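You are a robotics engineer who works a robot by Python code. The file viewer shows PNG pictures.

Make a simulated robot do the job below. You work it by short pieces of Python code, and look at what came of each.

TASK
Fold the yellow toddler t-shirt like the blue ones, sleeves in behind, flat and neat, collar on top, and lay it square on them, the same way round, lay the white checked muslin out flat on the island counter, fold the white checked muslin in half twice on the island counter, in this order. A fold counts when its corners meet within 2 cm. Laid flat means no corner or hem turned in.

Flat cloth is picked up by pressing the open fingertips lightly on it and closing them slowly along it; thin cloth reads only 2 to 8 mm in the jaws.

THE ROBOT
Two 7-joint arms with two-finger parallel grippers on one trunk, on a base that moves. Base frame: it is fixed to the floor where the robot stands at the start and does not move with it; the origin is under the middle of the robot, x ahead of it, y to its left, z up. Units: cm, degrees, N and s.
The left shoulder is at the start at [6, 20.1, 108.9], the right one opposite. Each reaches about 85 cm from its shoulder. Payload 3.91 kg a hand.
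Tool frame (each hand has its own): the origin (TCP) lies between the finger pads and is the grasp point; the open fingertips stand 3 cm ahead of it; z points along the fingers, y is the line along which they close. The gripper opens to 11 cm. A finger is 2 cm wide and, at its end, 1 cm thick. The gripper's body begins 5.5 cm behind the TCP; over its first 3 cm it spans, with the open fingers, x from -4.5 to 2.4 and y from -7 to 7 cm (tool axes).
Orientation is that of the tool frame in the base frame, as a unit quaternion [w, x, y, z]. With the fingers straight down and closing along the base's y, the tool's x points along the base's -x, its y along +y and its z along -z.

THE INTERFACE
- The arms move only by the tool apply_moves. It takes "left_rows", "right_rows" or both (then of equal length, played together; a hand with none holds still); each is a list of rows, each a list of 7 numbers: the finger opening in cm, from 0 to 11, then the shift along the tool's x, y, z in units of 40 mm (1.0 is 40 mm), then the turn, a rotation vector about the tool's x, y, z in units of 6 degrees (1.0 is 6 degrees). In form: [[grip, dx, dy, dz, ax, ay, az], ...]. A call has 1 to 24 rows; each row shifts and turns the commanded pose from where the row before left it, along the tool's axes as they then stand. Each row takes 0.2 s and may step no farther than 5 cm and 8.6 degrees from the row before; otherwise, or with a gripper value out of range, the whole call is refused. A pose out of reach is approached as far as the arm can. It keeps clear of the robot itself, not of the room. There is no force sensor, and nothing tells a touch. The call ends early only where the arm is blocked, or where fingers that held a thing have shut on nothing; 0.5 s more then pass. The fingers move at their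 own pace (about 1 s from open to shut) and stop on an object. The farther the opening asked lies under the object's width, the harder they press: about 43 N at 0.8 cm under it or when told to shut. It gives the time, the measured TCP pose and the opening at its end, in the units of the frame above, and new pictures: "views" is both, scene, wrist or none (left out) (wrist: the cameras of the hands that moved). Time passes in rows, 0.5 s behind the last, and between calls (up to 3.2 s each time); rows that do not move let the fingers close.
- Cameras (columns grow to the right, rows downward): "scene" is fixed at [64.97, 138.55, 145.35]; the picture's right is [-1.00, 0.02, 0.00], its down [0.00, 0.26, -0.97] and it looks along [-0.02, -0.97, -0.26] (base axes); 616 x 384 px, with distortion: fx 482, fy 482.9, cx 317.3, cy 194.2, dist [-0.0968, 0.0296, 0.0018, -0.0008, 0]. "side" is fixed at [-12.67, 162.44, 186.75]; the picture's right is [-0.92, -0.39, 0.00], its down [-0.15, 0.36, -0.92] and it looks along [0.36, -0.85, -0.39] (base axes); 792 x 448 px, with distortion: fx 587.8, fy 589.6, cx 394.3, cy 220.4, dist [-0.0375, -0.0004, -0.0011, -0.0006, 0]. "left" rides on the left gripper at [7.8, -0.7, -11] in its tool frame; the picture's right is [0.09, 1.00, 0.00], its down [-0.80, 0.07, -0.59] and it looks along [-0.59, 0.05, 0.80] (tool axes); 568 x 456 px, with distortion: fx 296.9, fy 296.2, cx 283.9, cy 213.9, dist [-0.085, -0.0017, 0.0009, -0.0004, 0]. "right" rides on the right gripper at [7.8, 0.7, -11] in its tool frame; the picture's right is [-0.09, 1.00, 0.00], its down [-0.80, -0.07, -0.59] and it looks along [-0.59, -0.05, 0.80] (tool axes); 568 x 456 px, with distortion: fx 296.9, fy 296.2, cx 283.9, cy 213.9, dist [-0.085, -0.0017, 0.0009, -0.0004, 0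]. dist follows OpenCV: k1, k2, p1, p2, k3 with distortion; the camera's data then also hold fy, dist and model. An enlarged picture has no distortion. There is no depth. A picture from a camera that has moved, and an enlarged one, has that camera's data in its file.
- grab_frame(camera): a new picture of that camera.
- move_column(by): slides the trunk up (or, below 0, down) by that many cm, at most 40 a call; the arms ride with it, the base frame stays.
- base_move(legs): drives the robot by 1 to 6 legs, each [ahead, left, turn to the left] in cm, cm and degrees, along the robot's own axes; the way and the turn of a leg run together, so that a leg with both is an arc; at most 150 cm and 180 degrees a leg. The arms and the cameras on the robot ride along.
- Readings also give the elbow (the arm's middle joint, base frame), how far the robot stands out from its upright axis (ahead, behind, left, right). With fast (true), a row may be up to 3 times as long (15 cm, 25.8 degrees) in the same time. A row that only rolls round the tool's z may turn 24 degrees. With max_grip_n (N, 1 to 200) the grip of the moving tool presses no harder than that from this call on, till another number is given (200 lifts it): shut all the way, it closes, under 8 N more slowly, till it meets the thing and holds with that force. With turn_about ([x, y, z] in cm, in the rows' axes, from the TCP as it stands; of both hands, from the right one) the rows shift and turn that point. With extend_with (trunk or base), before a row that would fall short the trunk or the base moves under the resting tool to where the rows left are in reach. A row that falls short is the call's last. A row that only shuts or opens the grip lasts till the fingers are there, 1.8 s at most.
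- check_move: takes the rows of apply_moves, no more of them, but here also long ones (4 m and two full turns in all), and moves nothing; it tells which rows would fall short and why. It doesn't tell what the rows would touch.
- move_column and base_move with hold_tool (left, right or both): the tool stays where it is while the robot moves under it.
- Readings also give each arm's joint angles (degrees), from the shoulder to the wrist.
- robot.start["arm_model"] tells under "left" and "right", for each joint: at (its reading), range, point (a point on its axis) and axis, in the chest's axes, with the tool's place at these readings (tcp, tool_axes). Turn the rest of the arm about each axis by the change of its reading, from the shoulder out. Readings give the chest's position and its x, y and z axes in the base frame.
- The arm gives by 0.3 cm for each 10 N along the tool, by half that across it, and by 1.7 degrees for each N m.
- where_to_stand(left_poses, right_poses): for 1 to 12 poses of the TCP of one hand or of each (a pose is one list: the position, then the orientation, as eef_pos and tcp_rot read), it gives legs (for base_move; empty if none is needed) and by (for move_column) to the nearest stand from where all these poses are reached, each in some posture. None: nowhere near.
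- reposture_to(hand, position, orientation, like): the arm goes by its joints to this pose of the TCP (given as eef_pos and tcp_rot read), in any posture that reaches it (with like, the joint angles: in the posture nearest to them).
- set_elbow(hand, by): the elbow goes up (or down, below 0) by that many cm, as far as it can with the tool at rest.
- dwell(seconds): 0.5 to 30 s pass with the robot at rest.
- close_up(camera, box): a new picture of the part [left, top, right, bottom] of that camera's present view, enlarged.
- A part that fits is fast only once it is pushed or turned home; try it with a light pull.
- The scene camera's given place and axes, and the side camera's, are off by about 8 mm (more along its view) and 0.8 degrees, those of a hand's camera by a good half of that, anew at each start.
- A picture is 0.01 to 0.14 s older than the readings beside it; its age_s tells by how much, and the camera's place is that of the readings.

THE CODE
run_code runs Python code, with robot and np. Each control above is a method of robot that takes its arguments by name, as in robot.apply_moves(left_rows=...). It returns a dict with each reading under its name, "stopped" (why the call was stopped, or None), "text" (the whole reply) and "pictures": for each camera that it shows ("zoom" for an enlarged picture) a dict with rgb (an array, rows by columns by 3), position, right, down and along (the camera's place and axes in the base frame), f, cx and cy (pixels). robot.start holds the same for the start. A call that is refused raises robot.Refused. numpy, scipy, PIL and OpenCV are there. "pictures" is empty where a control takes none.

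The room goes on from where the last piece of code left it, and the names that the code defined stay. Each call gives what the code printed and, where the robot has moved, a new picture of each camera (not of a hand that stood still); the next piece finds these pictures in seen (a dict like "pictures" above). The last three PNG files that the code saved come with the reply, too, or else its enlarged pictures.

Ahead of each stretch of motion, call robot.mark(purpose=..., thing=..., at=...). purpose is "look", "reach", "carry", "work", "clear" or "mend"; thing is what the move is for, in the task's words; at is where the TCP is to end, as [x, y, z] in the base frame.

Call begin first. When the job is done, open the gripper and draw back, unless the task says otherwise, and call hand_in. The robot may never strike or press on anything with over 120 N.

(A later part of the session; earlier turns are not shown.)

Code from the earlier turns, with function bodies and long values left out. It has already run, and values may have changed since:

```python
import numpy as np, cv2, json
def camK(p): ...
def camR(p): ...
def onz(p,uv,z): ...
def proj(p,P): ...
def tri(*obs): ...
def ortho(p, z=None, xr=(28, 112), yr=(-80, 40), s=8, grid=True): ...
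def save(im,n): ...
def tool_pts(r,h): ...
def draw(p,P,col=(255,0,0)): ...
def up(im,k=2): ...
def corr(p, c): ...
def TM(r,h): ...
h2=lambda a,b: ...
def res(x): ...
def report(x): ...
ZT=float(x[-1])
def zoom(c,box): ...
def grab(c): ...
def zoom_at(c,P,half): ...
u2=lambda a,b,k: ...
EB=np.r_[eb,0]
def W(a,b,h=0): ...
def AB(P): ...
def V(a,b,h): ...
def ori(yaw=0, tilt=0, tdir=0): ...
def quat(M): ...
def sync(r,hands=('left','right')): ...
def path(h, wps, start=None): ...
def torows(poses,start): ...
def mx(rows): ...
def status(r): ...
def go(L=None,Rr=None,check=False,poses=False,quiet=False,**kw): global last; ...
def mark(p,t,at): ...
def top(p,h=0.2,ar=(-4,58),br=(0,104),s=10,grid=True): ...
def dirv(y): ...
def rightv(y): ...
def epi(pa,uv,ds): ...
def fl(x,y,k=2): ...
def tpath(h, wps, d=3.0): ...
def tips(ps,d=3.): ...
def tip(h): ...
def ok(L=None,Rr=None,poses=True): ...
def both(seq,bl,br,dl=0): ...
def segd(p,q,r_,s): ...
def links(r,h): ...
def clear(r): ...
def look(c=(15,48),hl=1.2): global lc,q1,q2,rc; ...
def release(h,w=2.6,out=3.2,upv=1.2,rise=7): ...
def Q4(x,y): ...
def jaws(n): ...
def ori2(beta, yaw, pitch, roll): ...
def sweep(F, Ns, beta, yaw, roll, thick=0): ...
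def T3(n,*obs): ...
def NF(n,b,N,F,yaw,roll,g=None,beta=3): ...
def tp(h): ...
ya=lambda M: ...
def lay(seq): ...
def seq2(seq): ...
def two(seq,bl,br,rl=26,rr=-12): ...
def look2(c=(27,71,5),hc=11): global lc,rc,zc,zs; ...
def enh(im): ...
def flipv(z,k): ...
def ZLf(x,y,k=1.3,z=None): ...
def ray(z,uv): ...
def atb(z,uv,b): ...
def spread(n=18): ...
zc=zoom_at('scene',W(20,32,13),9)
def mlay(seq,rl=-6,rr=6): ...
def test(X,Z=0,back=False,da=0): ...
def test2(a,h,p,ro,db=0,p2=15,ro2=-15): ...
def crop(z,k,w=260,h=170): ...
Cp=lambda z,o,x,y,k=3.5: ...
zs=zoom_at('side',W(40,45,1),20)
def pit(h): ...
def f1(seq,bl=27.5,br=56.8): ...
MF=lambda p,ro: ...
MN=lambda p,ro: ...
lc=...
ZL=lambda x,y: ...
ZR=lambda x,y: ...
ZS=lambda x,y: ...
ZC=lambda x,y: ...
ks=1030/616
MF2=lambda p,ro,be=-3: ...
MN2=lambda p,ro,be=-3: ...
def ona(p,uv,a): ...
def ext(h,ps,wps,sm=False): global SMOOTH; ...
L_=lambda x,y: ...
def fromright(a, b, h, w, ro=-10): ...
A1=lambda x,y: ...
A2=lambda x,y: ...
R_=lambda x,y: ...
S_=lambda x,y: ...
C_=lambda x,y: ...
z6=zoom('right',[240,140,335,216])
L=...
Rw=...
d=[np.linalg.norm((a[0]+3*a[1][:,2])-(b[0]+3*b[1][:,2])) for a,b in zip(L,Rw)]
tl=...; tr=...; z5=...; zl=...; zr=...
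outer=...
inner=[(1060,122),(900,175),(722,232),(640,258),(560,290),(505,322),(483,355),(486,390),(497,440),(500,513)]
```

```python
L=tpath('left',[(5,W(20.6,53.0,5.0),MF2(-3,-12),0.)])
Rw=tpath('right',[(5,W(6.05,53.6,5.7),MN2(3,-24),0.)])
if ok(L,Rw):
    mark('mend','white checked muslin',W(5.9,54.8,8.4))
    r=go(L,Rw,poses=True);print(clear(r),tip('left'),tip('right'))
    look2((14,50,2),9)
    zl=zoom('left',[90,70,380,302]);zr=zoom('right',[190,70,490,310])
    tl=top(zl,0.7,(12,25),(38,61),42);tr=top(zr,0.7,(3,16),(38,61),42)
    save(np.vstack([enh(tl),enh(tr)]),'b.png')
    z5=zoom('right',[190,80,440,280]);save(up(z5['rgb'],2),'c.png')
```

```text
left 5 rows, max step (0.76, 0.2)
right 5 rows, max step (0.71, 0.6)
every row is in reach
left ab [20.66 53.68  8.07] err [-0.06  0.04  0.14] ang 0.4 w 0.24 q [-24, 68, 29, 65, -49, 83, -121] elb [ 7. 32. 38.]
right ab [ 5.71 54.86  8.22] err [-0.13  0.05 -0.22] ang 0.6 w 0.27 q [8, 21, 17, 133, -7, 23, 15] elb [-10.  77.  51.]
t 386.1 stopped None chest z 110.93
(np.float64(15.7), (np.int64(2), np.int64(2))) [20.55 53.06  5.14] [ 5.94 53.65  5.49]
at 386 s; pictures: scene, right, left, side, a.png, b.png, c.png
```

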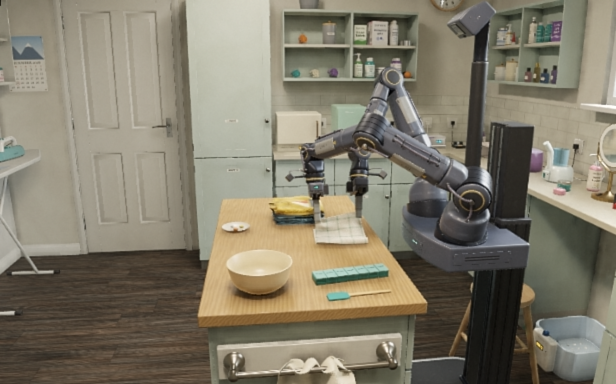

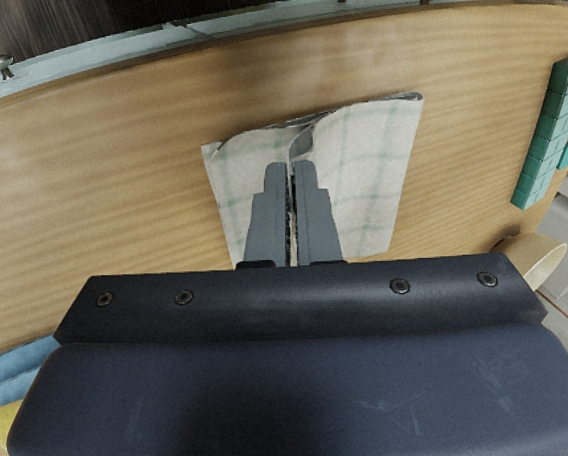

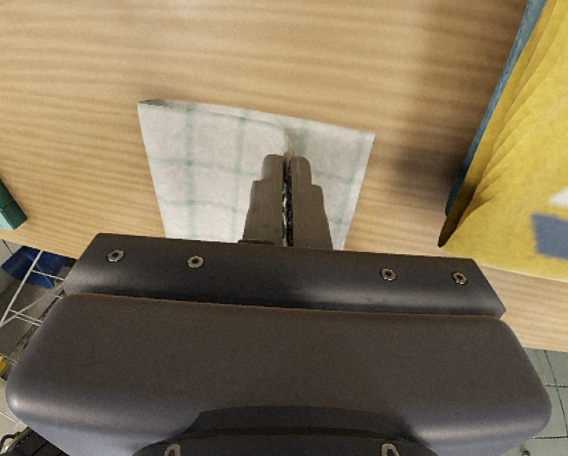

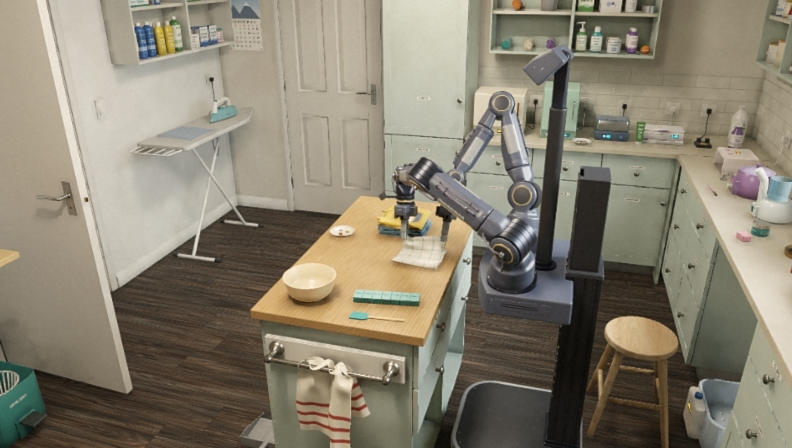

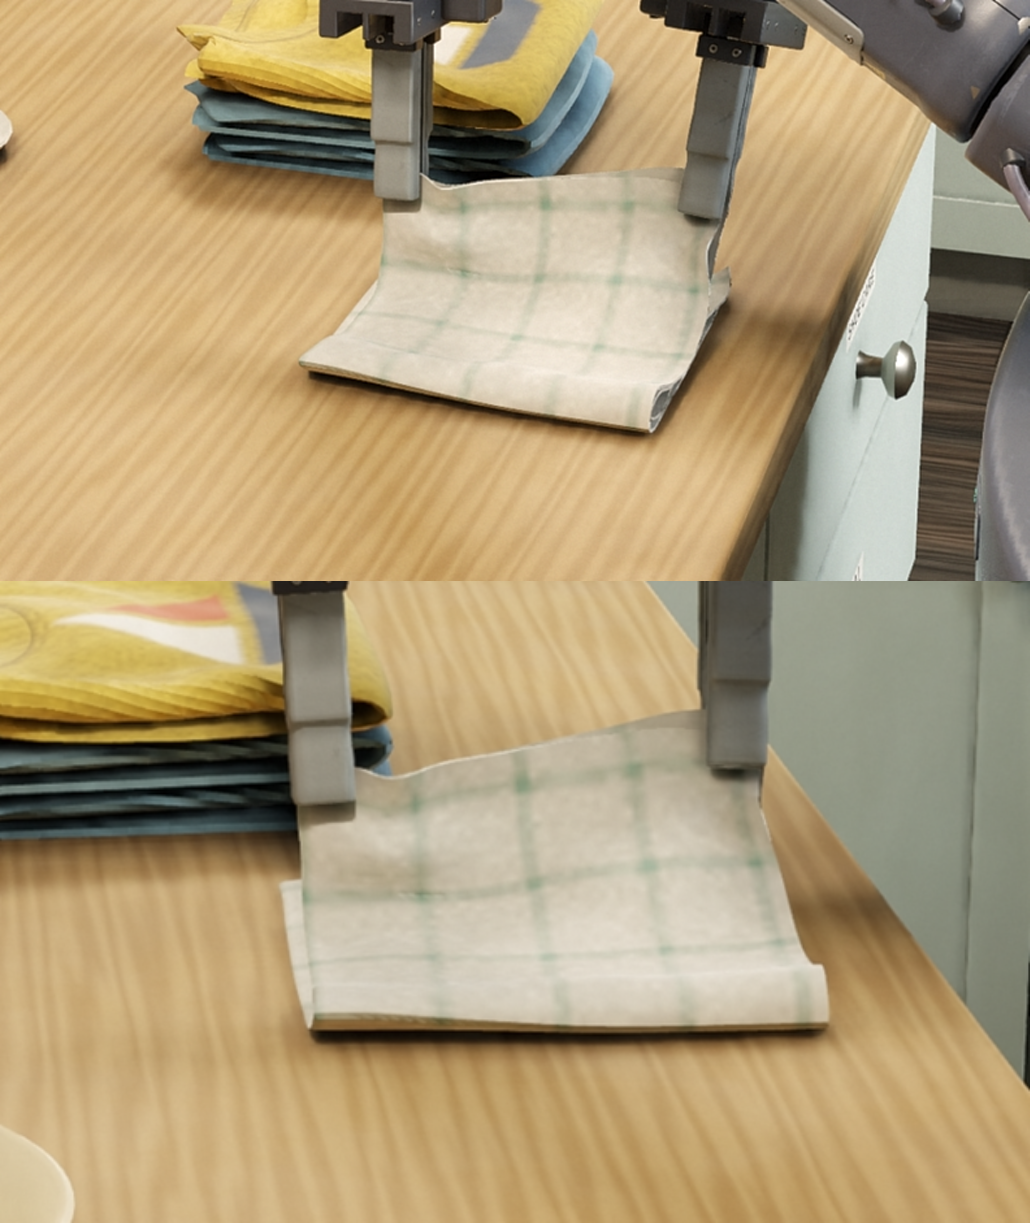

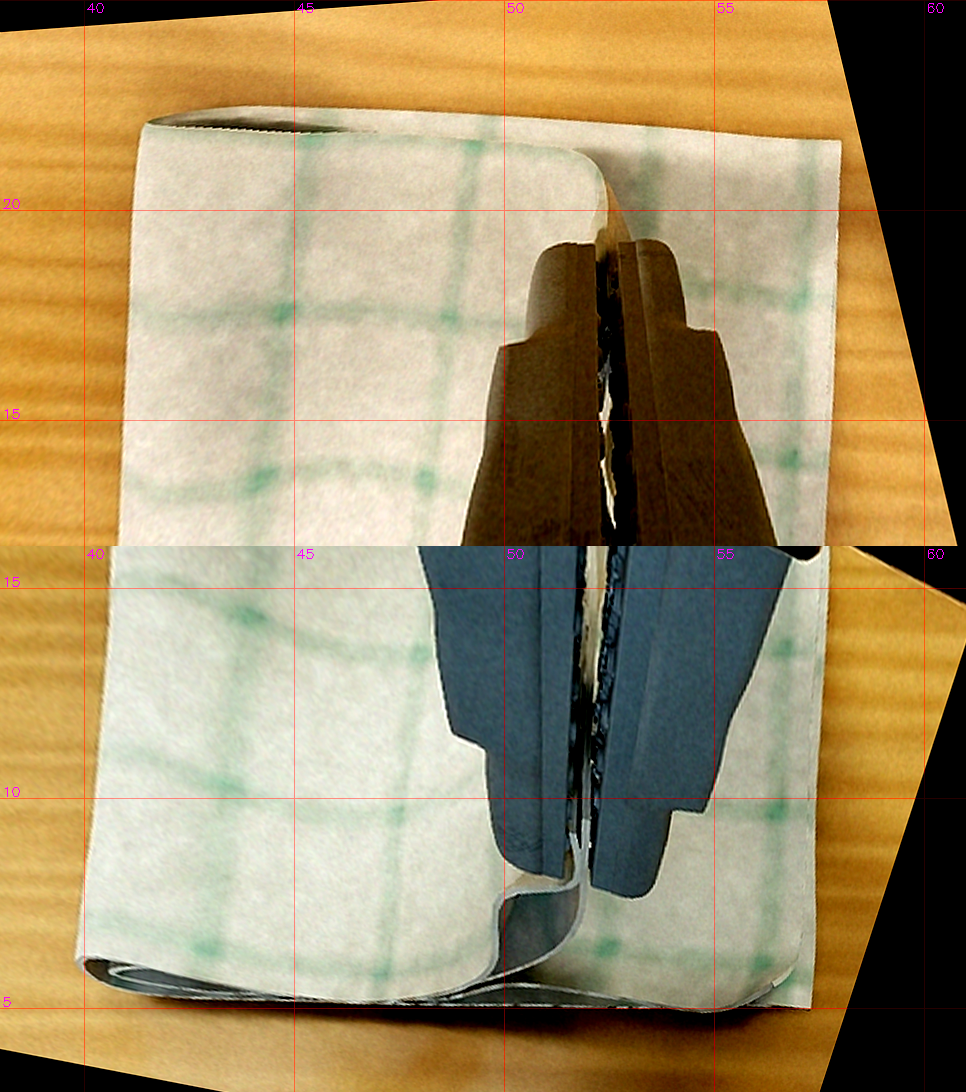

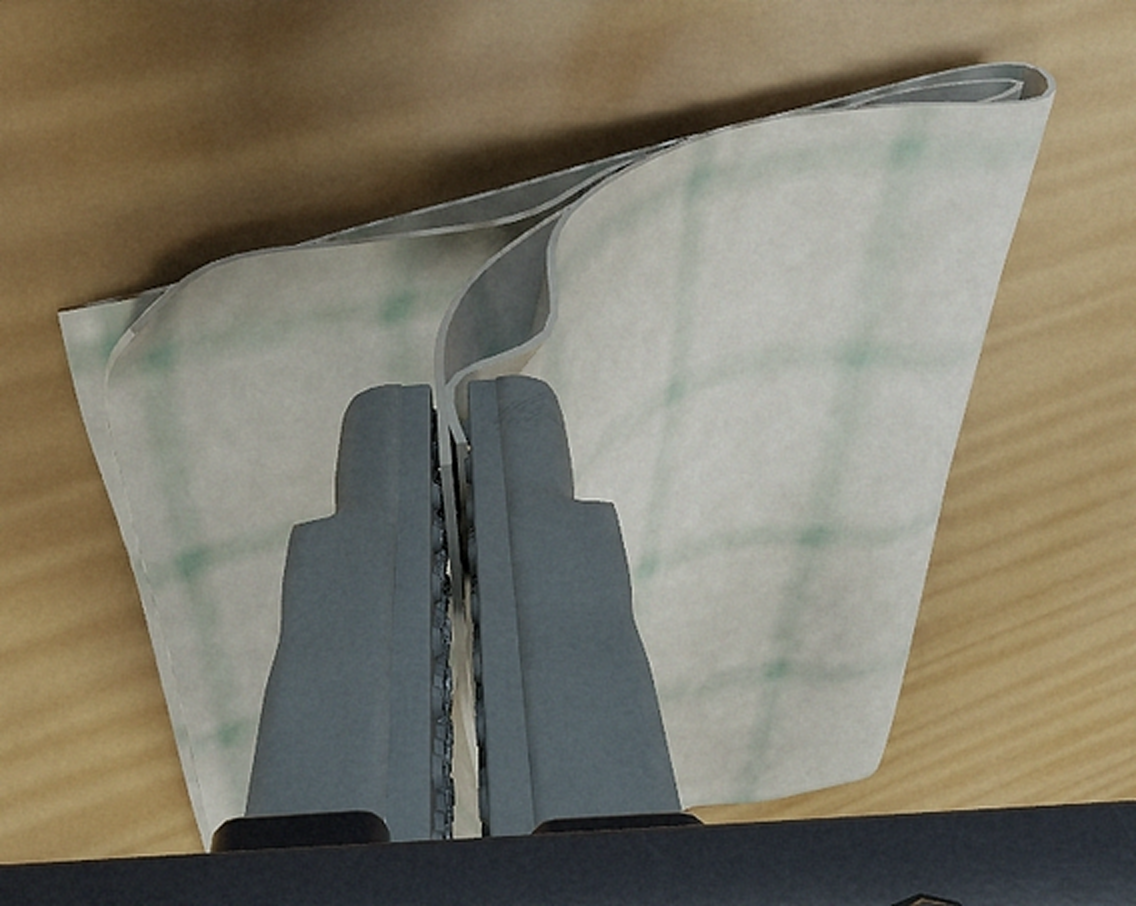

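```python
L=tpath('left',[(3,W(20.55,55.0,3.2),MF2(-2,-12),0.),(2,W(20.5,55.8,2.1),None,0.)])
Rw=tpath('right',[(3,W(6.0,54.7,3.5),MN2(3,-24),0.),(2,W(5.95,55.1,2.55),None,0.)])
L=ext('left',L,[(1,None,None,0.9),(3,W(20.5,57.0,2.5),MF2(-2,-9),3.3),(1,W(20.5,57.5,2.8),MF2(-2,-7),3.3),(3,W(20.4,58.0,5.3),MF2(-4,-3),3.3)])
Rw=ext('right',Rw,[(1,None,None,1.1),(3,W(5.95,56.3,3.3),MN2(4,-20),4.5),(1,W(5.9,56.8,3.7),MN2(5,-18),4.5),(3,W(5.7,57.4,5.6),MN2(10,-10),4.5)])
if ok(L,Rw):
    mark('mend','white checked muslin',W(13,56.5,5.5))
    r=go(L,Rw,poses=True);print(clear(r),tip('left'),tip('right'))
    look2((14,53,2),9)
    zl=zoom('left',[190,70,350,198]);zr=zoom('right',[235,85,375,197])
    save(up(zl['rgb'],2),'b.png');save(up(zr['rgb'],2),'c.png')
```

```text
left 13 rows, max step (1.13, 2.0)
right 13 rows, max step (1.05, 3.14)
every row is in reach
left ab [20.57 58.22  8.49] err [-0.03  0.06  0.2 ] ang 0.2 w 3.26 q [-24, 71, 32, 61, -46, 79, -122] elb [ 8. 33. 37.]
right ab [ 5.12 57.88  8.34] err [-0.04 -0.02 -0.17] ang 0.4 w 4.49 q [-19, 16, -7, 137, -30, 21, 40] elb [-13.  73.  54.]
t 390.2 stopped None chest z 110.93
(np.float64(16.8), (np.int64(2), np.int64(2))) [20.38 58.06  5.5 ] [ 5.67 57.37  5.44]
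at 390 s; pictures: scene, right, left, side, a.png, b.png, c.png
```

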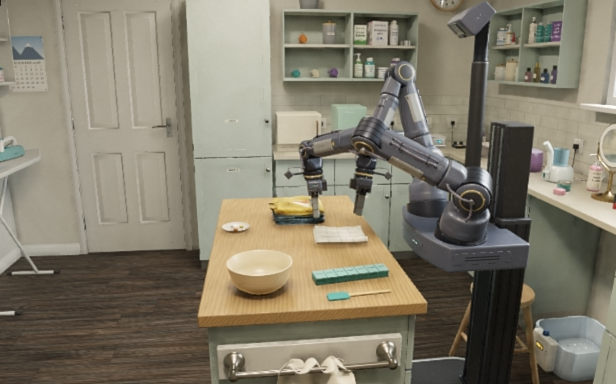

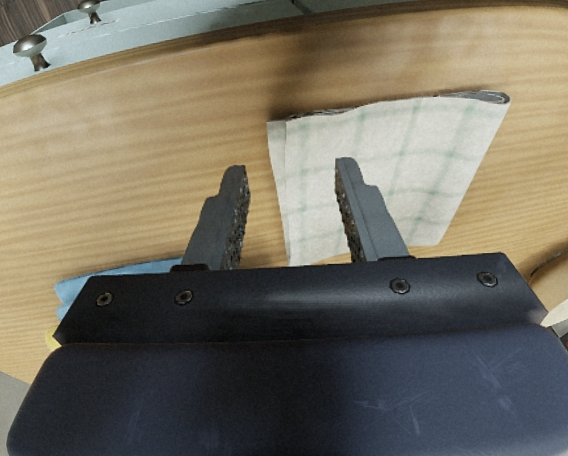

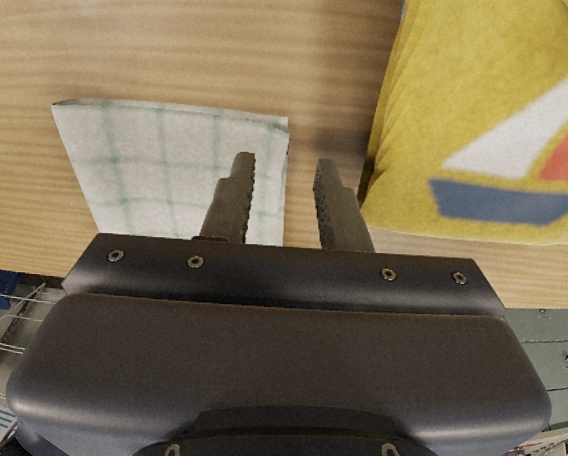

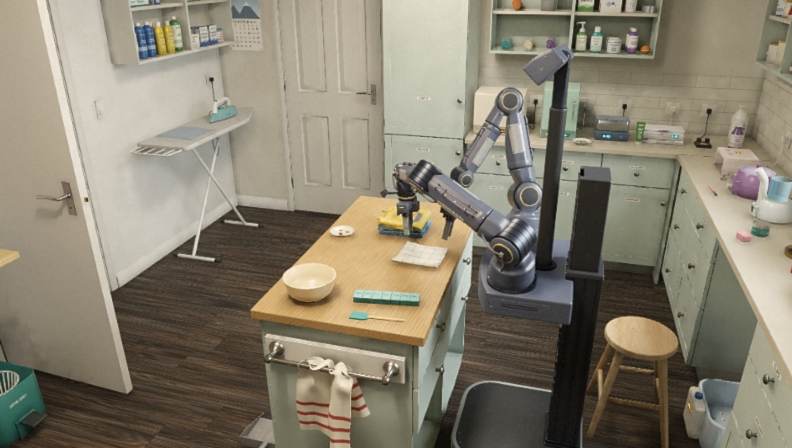

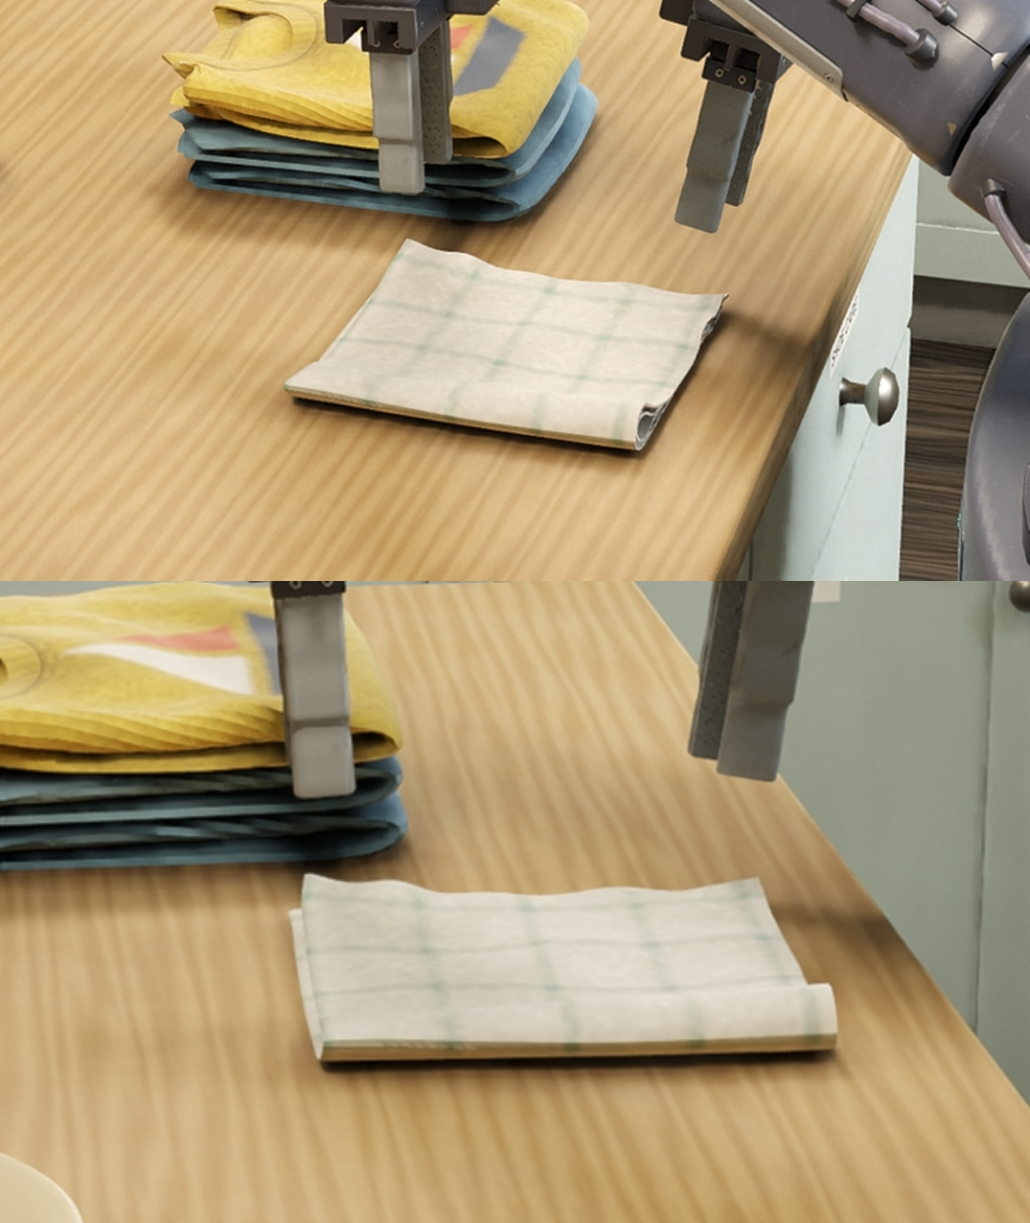

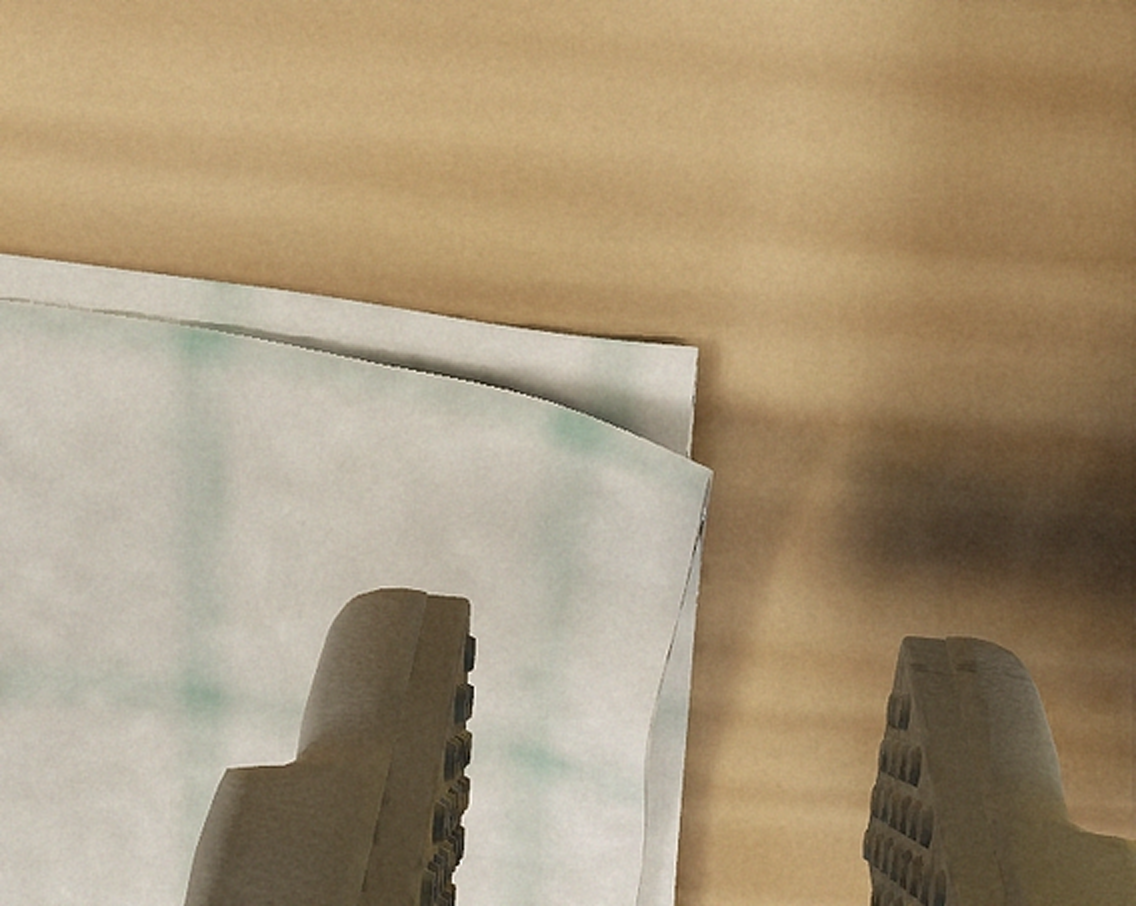

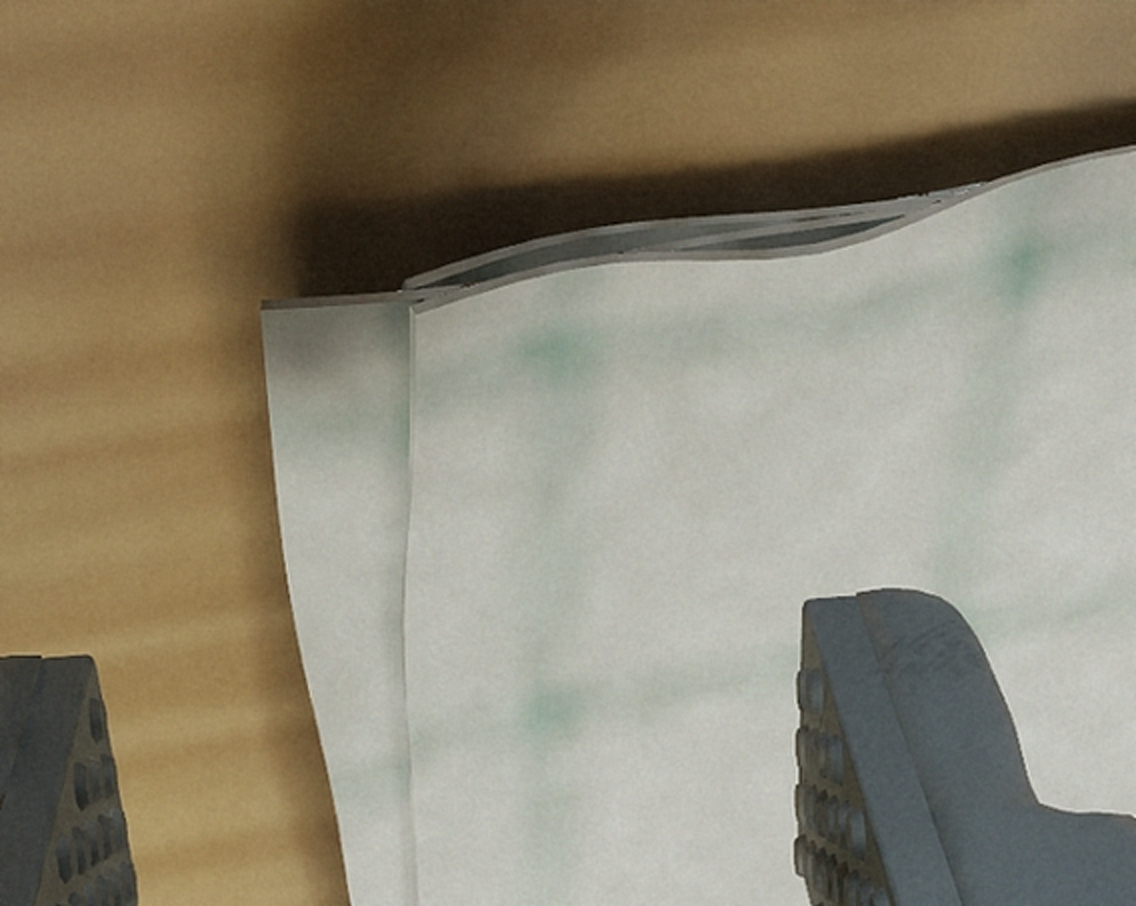

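```python
S_=lambda x,y:(zs,u2(x,y,1.3));C_=lambda x,y:(zc,u2(x,y-582,ks));L_=lambda x,y:(zl,u2(x,y,2));R_=lambda x,y:(zr,u2(x,y,2))
G=T3('G',C_(289,910),L_(697,347));F=T3('F',C_(304,874),L_(712,470),S_(407,239));print('F-G',np.linalg.norm(F-G))
z1=zoom_at('side',W(6,56,1),4);z2=zoom_at('scene',W(6,56,1),4)
a1,o1=crop(z1,8,127,80);a2,o2=crop(z2,8,127,80)
save(np.vstack([a1,a2]),'a.png')
for n,uv in(('R',(261,305)),('S',(412,309)),('Q',(404,284))):print(n,[AB(onz(zr,u2(*uv,2),ZT+h)) for h in(0.9,1.2,1.5)])
print('P would be at',(proj(zr,W(5.2,57.26,.2))[0]+.5)*2)
```

```text
G [21.45 58.1   0.44] [0.06, 0.06]
F [20.85 58.3   1.67] [0.06, 0.03, 0.09]
F-G 1.3803622712896788
R [array([ 4.68, 57.86,  0.9 ]), array([ 4.52, 57.88,  1.2 ]), array([ 4.35, 57.9 ,  1.5 ])]
S [array([ 4.96, 56.7 ,  0.9 ]), array([ 4.79, 56.74,  1.2 ]), array([ 4.62, 56.78,  1.5 ])]
Q [array([ 4.74, 56.74,  0.9 ]), array([ 4.57, 56.78,  1.2 ]), array([ 4.41, 56.82,  1.5 ])]
P would be at [330.90213997 306.93553322]
at 390 s; pictures: a.png
```

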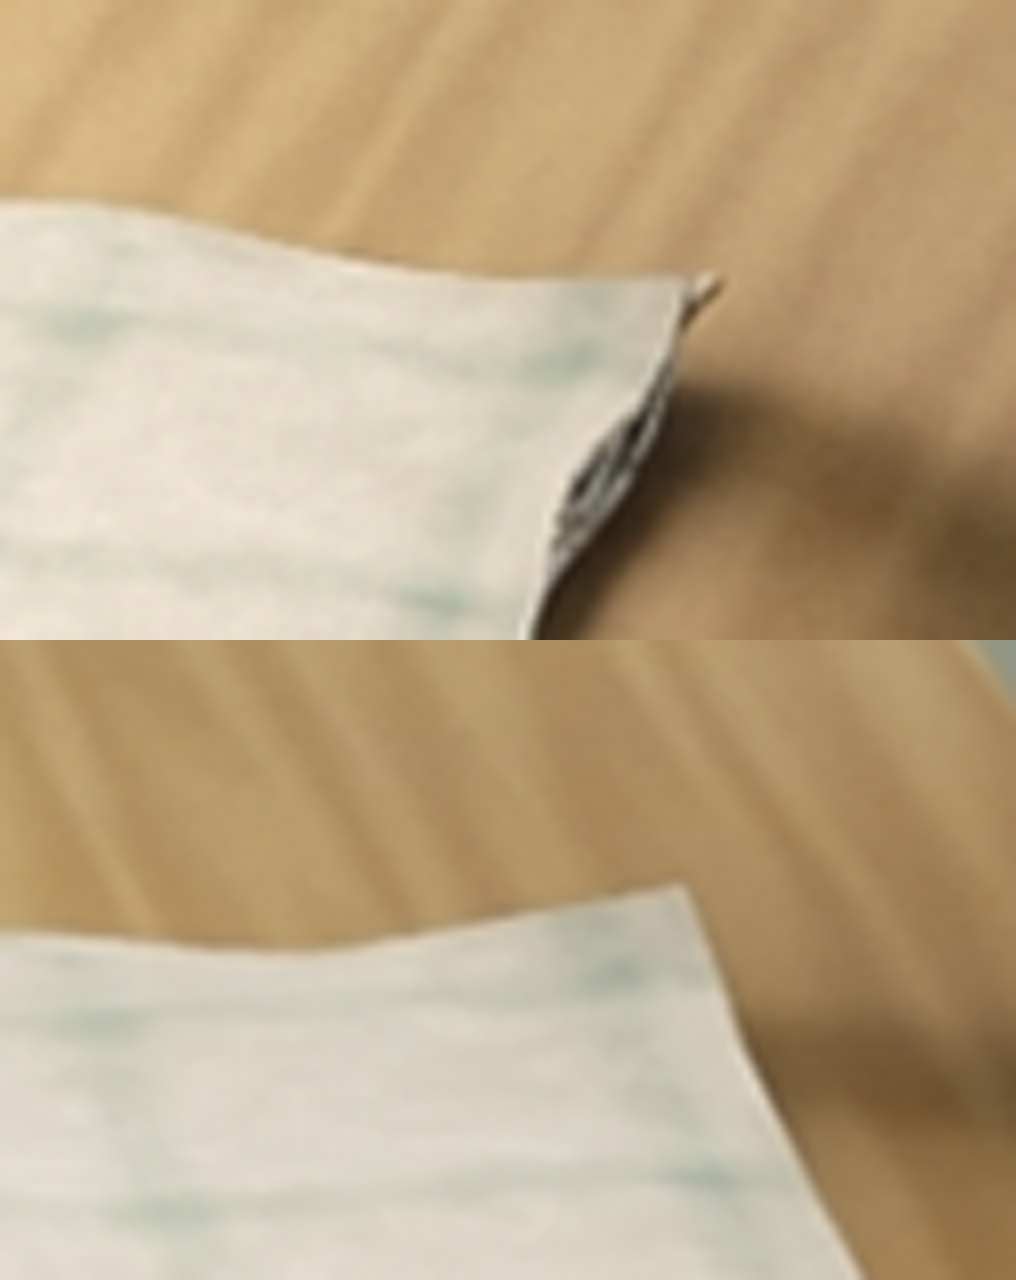

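```python
z1=zoom_at('side',W(16,15,1),14);z2=zoom_at('scene',W(16,15,1),14)
S_=lambda x,y:(z1,u2(x,y,1.3));C_=lambda x,y:(z2,u2(x,y-582,ks))
save(np.vstack([up(z1['rgb'],1.3),cv2.resize(z2['rgb'],(1030,642))]),'a.png')
for n,s,c in(('tab far',(266,262),(171,917)),('tab near',(776,296),(895,833)),('hinge far',(290,205),(124,842)),('hinge near',(786,236),(828,765)),('foot far',(270,302),(164,981)),('foot near',(778,335),(887,896))):
    T3(n,S_(*s),C_(*c));print('   on plane',AB(onz(*S_(*s),ZT+(0.1 if 'foot' in n else 2.4))),AB(onz(*C_(*c),ZT+(0.1 if 'foot' in n else 2.4))))
print('spatula',[AB(onz(*S_(*p),ZT+.8)) for p in((275,376),(370,385),(668,434))])
```

```text
tab far [26.   12.18  2.45] [0.03, 0.03]
   on plane [26.05 12.31  2.4 ] [25.98 12.22  2.4 ]
tab near [ 5.38 15.43  2.33] [0.04, 0.04]
   on plane [ 5.38 15.39  2.4 ] [ 5.44 15.18  2.4 ]
hinge far [26.67 16.85  2.5 ] [0.04, 0.04]
   on plane [26.69 16.92  2.4 ] [26.64 17.17  2.4 ]
hinge near [ 6.1  19.87  2.5 ] [0.02, 0.02]
   on plane [ 6.15 20.08  2.4 ] [ 6.04 20.05  2.4 ]
foot far [26.1  12.68  0.32] [0.02, 0.02]
   on plane [26.21 12.97  0.1 ] [26.04 13.18  0.1 ]
foot near [ 5.4  15.88  0.24] [0.04, 0.04]
   on plane [ 5.47 16.17  0.1 ] [ 5.32 16.09  0.1 ]
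spatula [array([23.65,  6.66,  0.8 ]), array([19.8 ,  7.07,  0.8 ]), array([7.51, 6.89, 0.8 ])]
at 390 s; pictures: a.png
```

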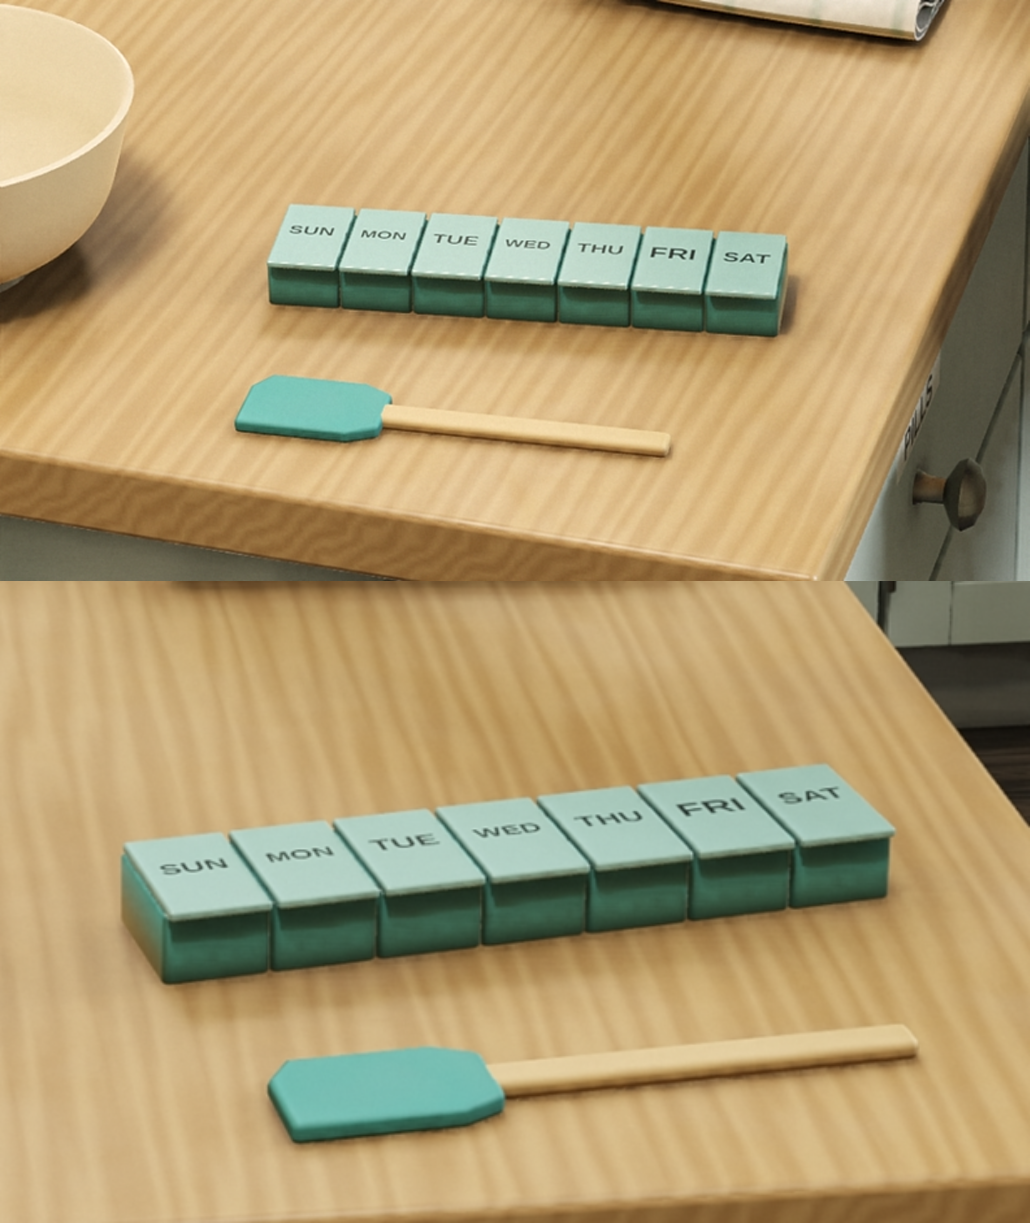

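```python
def pushpose(a,b,h,be,w=7.,ro=32):
    M=ori2(be,-180,0,ro);y=M[:,1]*np.sign(M[:,1]@EB)
    return W(a,b,h)+w/2*y,M
p3,M3=pushpose(15.75,13.0,0.92,8.7);p2,_=pushpose(15.6,11.7,3.6,8.7);p1,_=pushpose(16.0,15.5,6.5,8.7)
L=tpath('left',[(4,W(19.5,52,8.2),MF2(-3,3,0),4.5),(9,p1,ori2(8.7,-180,0,28),7.),(3,p2,M3,7.),(4,p3,M3,7.)])
Rw=tpath('right',[(8,W(5.5,68,14),MN2(4,-6),8.)])
if ok(L,Rw):
    mark('reach','pill box',p3-3*M3[:,2])
    r=go(L,Rw,poses=True);print(clear(r),tip('left'),tip('right'),AB(p3),pit('left'))
    look2((16,14,2),9)
    save(up(lc['rgb'],2),'b.png')
```

```text
left 20 rows, max step (4.8, 2.98)
right 20 rows, max step (2.47, 0.9)
every row is in reach
left ab [15.98 14.35  5.42] err [ 0.02 -0.01  0.1 ] ang 0.3 w 7.04 q [73, 53, 69, 101, -43, 60, -164] elb [-14.  -7.  32.]
right ab [ 5.18 68.35 16.77] err [-0.1   0.05 -0.21] ang 0.6 w 7.99 q [-7, -1, -8, 126, -18, 52, 12] elb [-22.  76.  54.]
t 395.4 stopped None chest z 110.85
(np.float64(40.3), (np.int64(0), np.int64(0))) [16.23 15.93  2.88] [ 5.43 68.06 13.8 ] [16.2  15.93  2.77] (4.79, 31.8)
at 395 s; pictures: scene, right, left, side, a.png, b.png
```

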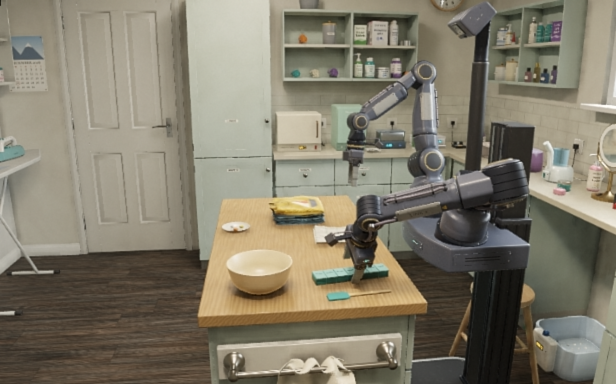

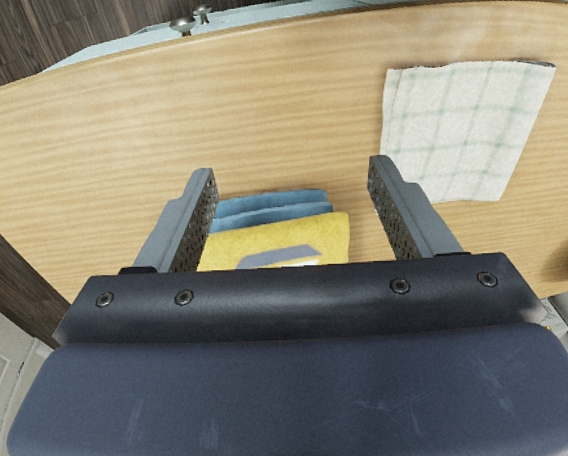

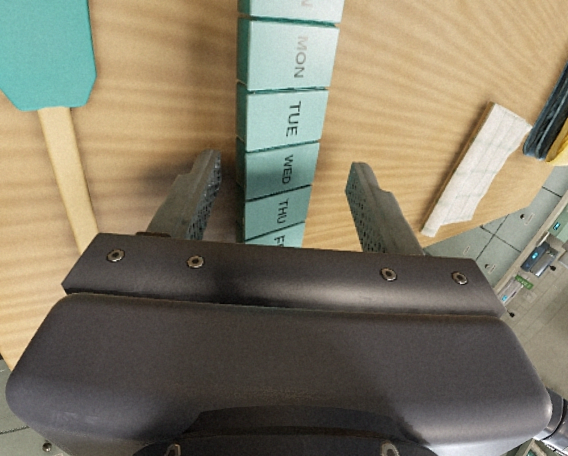

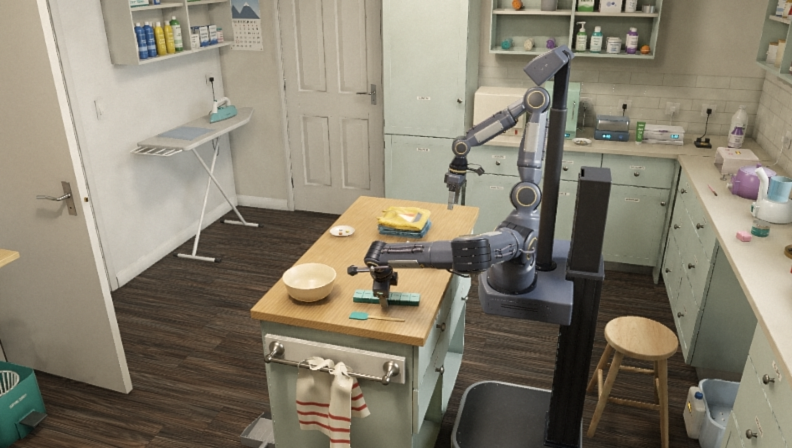

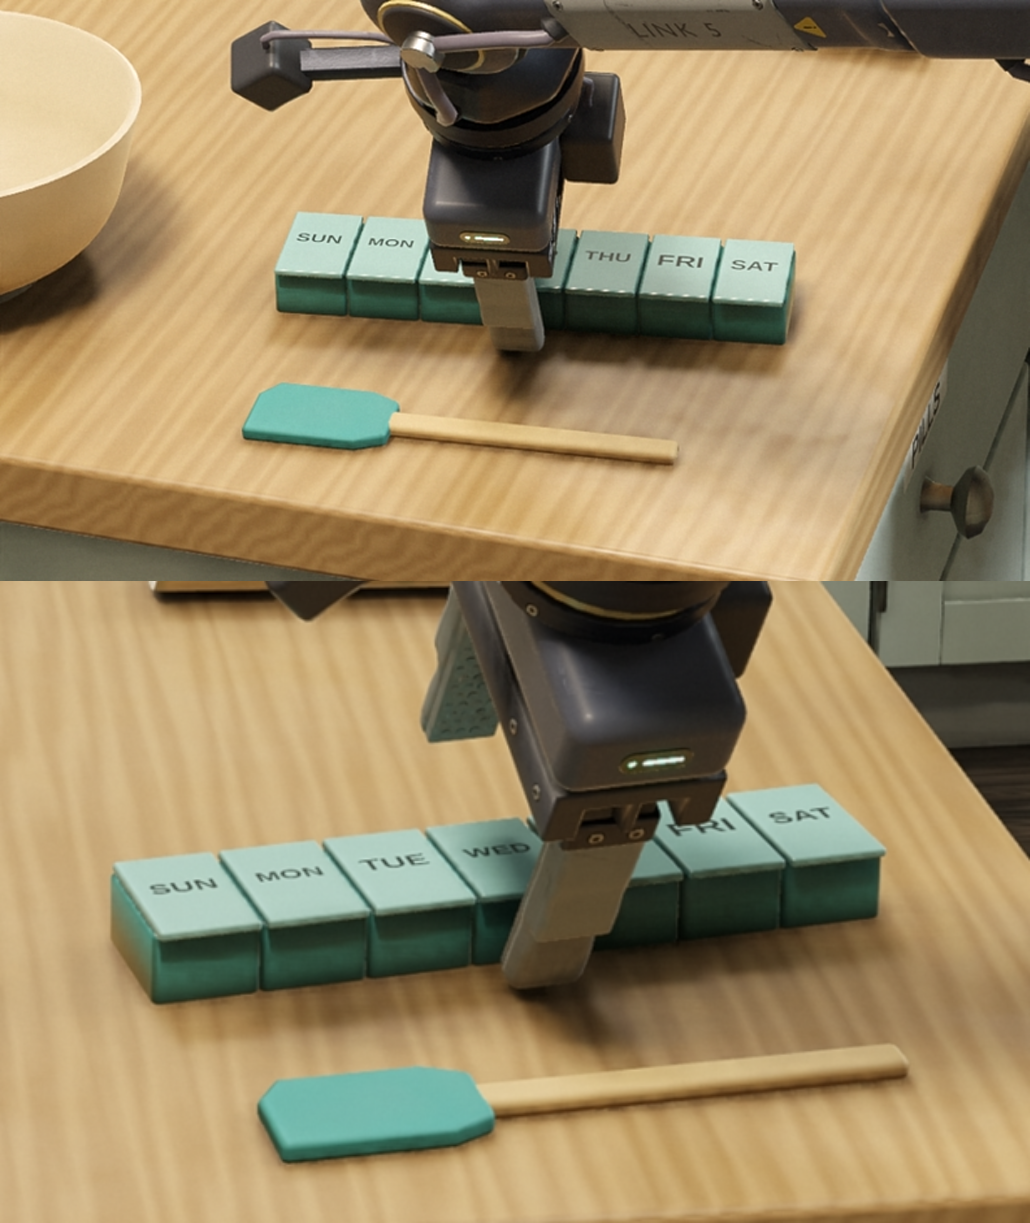

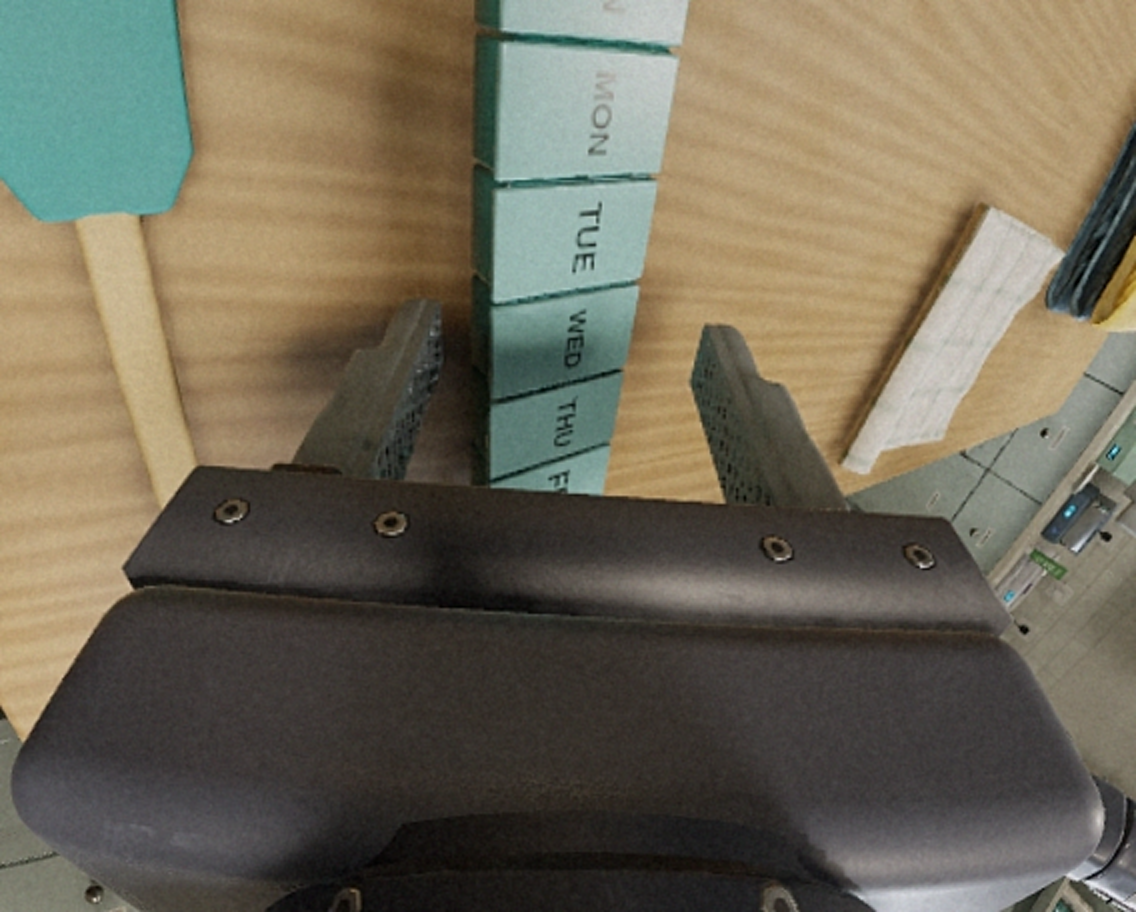

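```python
q1,N1=pushpose(15.85,14.3,0.92,8.7);q2,N2=pushpose(15.95,25.55,0.92,15.5)
L=tpath('left',[(3,q1,N1,7.),(13,q2,N2,7.)])
if ok(L):
    mark('carry','pill box',q2-3*N2[:,2])
    r=go(L,poses=True)
    z1=zoom_at('side',W(16,27,1),14);z2=zoom_at('scene',W(16,27,1),14);lc=grab('left')
    save(np.vstack([up(z1['rgb'],1.3),cv2.resize(z2['rgb'],(1030,642))]),'a.png')
    save(top(z1,2.45,(2,32),(14,44),26),'b.png')
```

```text
left 16 rows, max step (1.18, 0.52)
every row is in reach
left ab [16.29 26.97  5.44] err [-0.03  0.09  0.12] ang 0.4 w 7.04 q [56, 49, 61, 113, -48, 40, -136] elb [-7. -3. 36.]
right ab [ 5.16 68.37 16.77] err [-0.11  0.07 -0.21] ang 0.6 w 7.99 q [-7, -1, -8, 126, -18, 52, 12] elb [-22.  76.  54.]
t 399.0 stopped None chest z 110.85
at 399 s; pictures: scene, left, side, a.png, b.png
```

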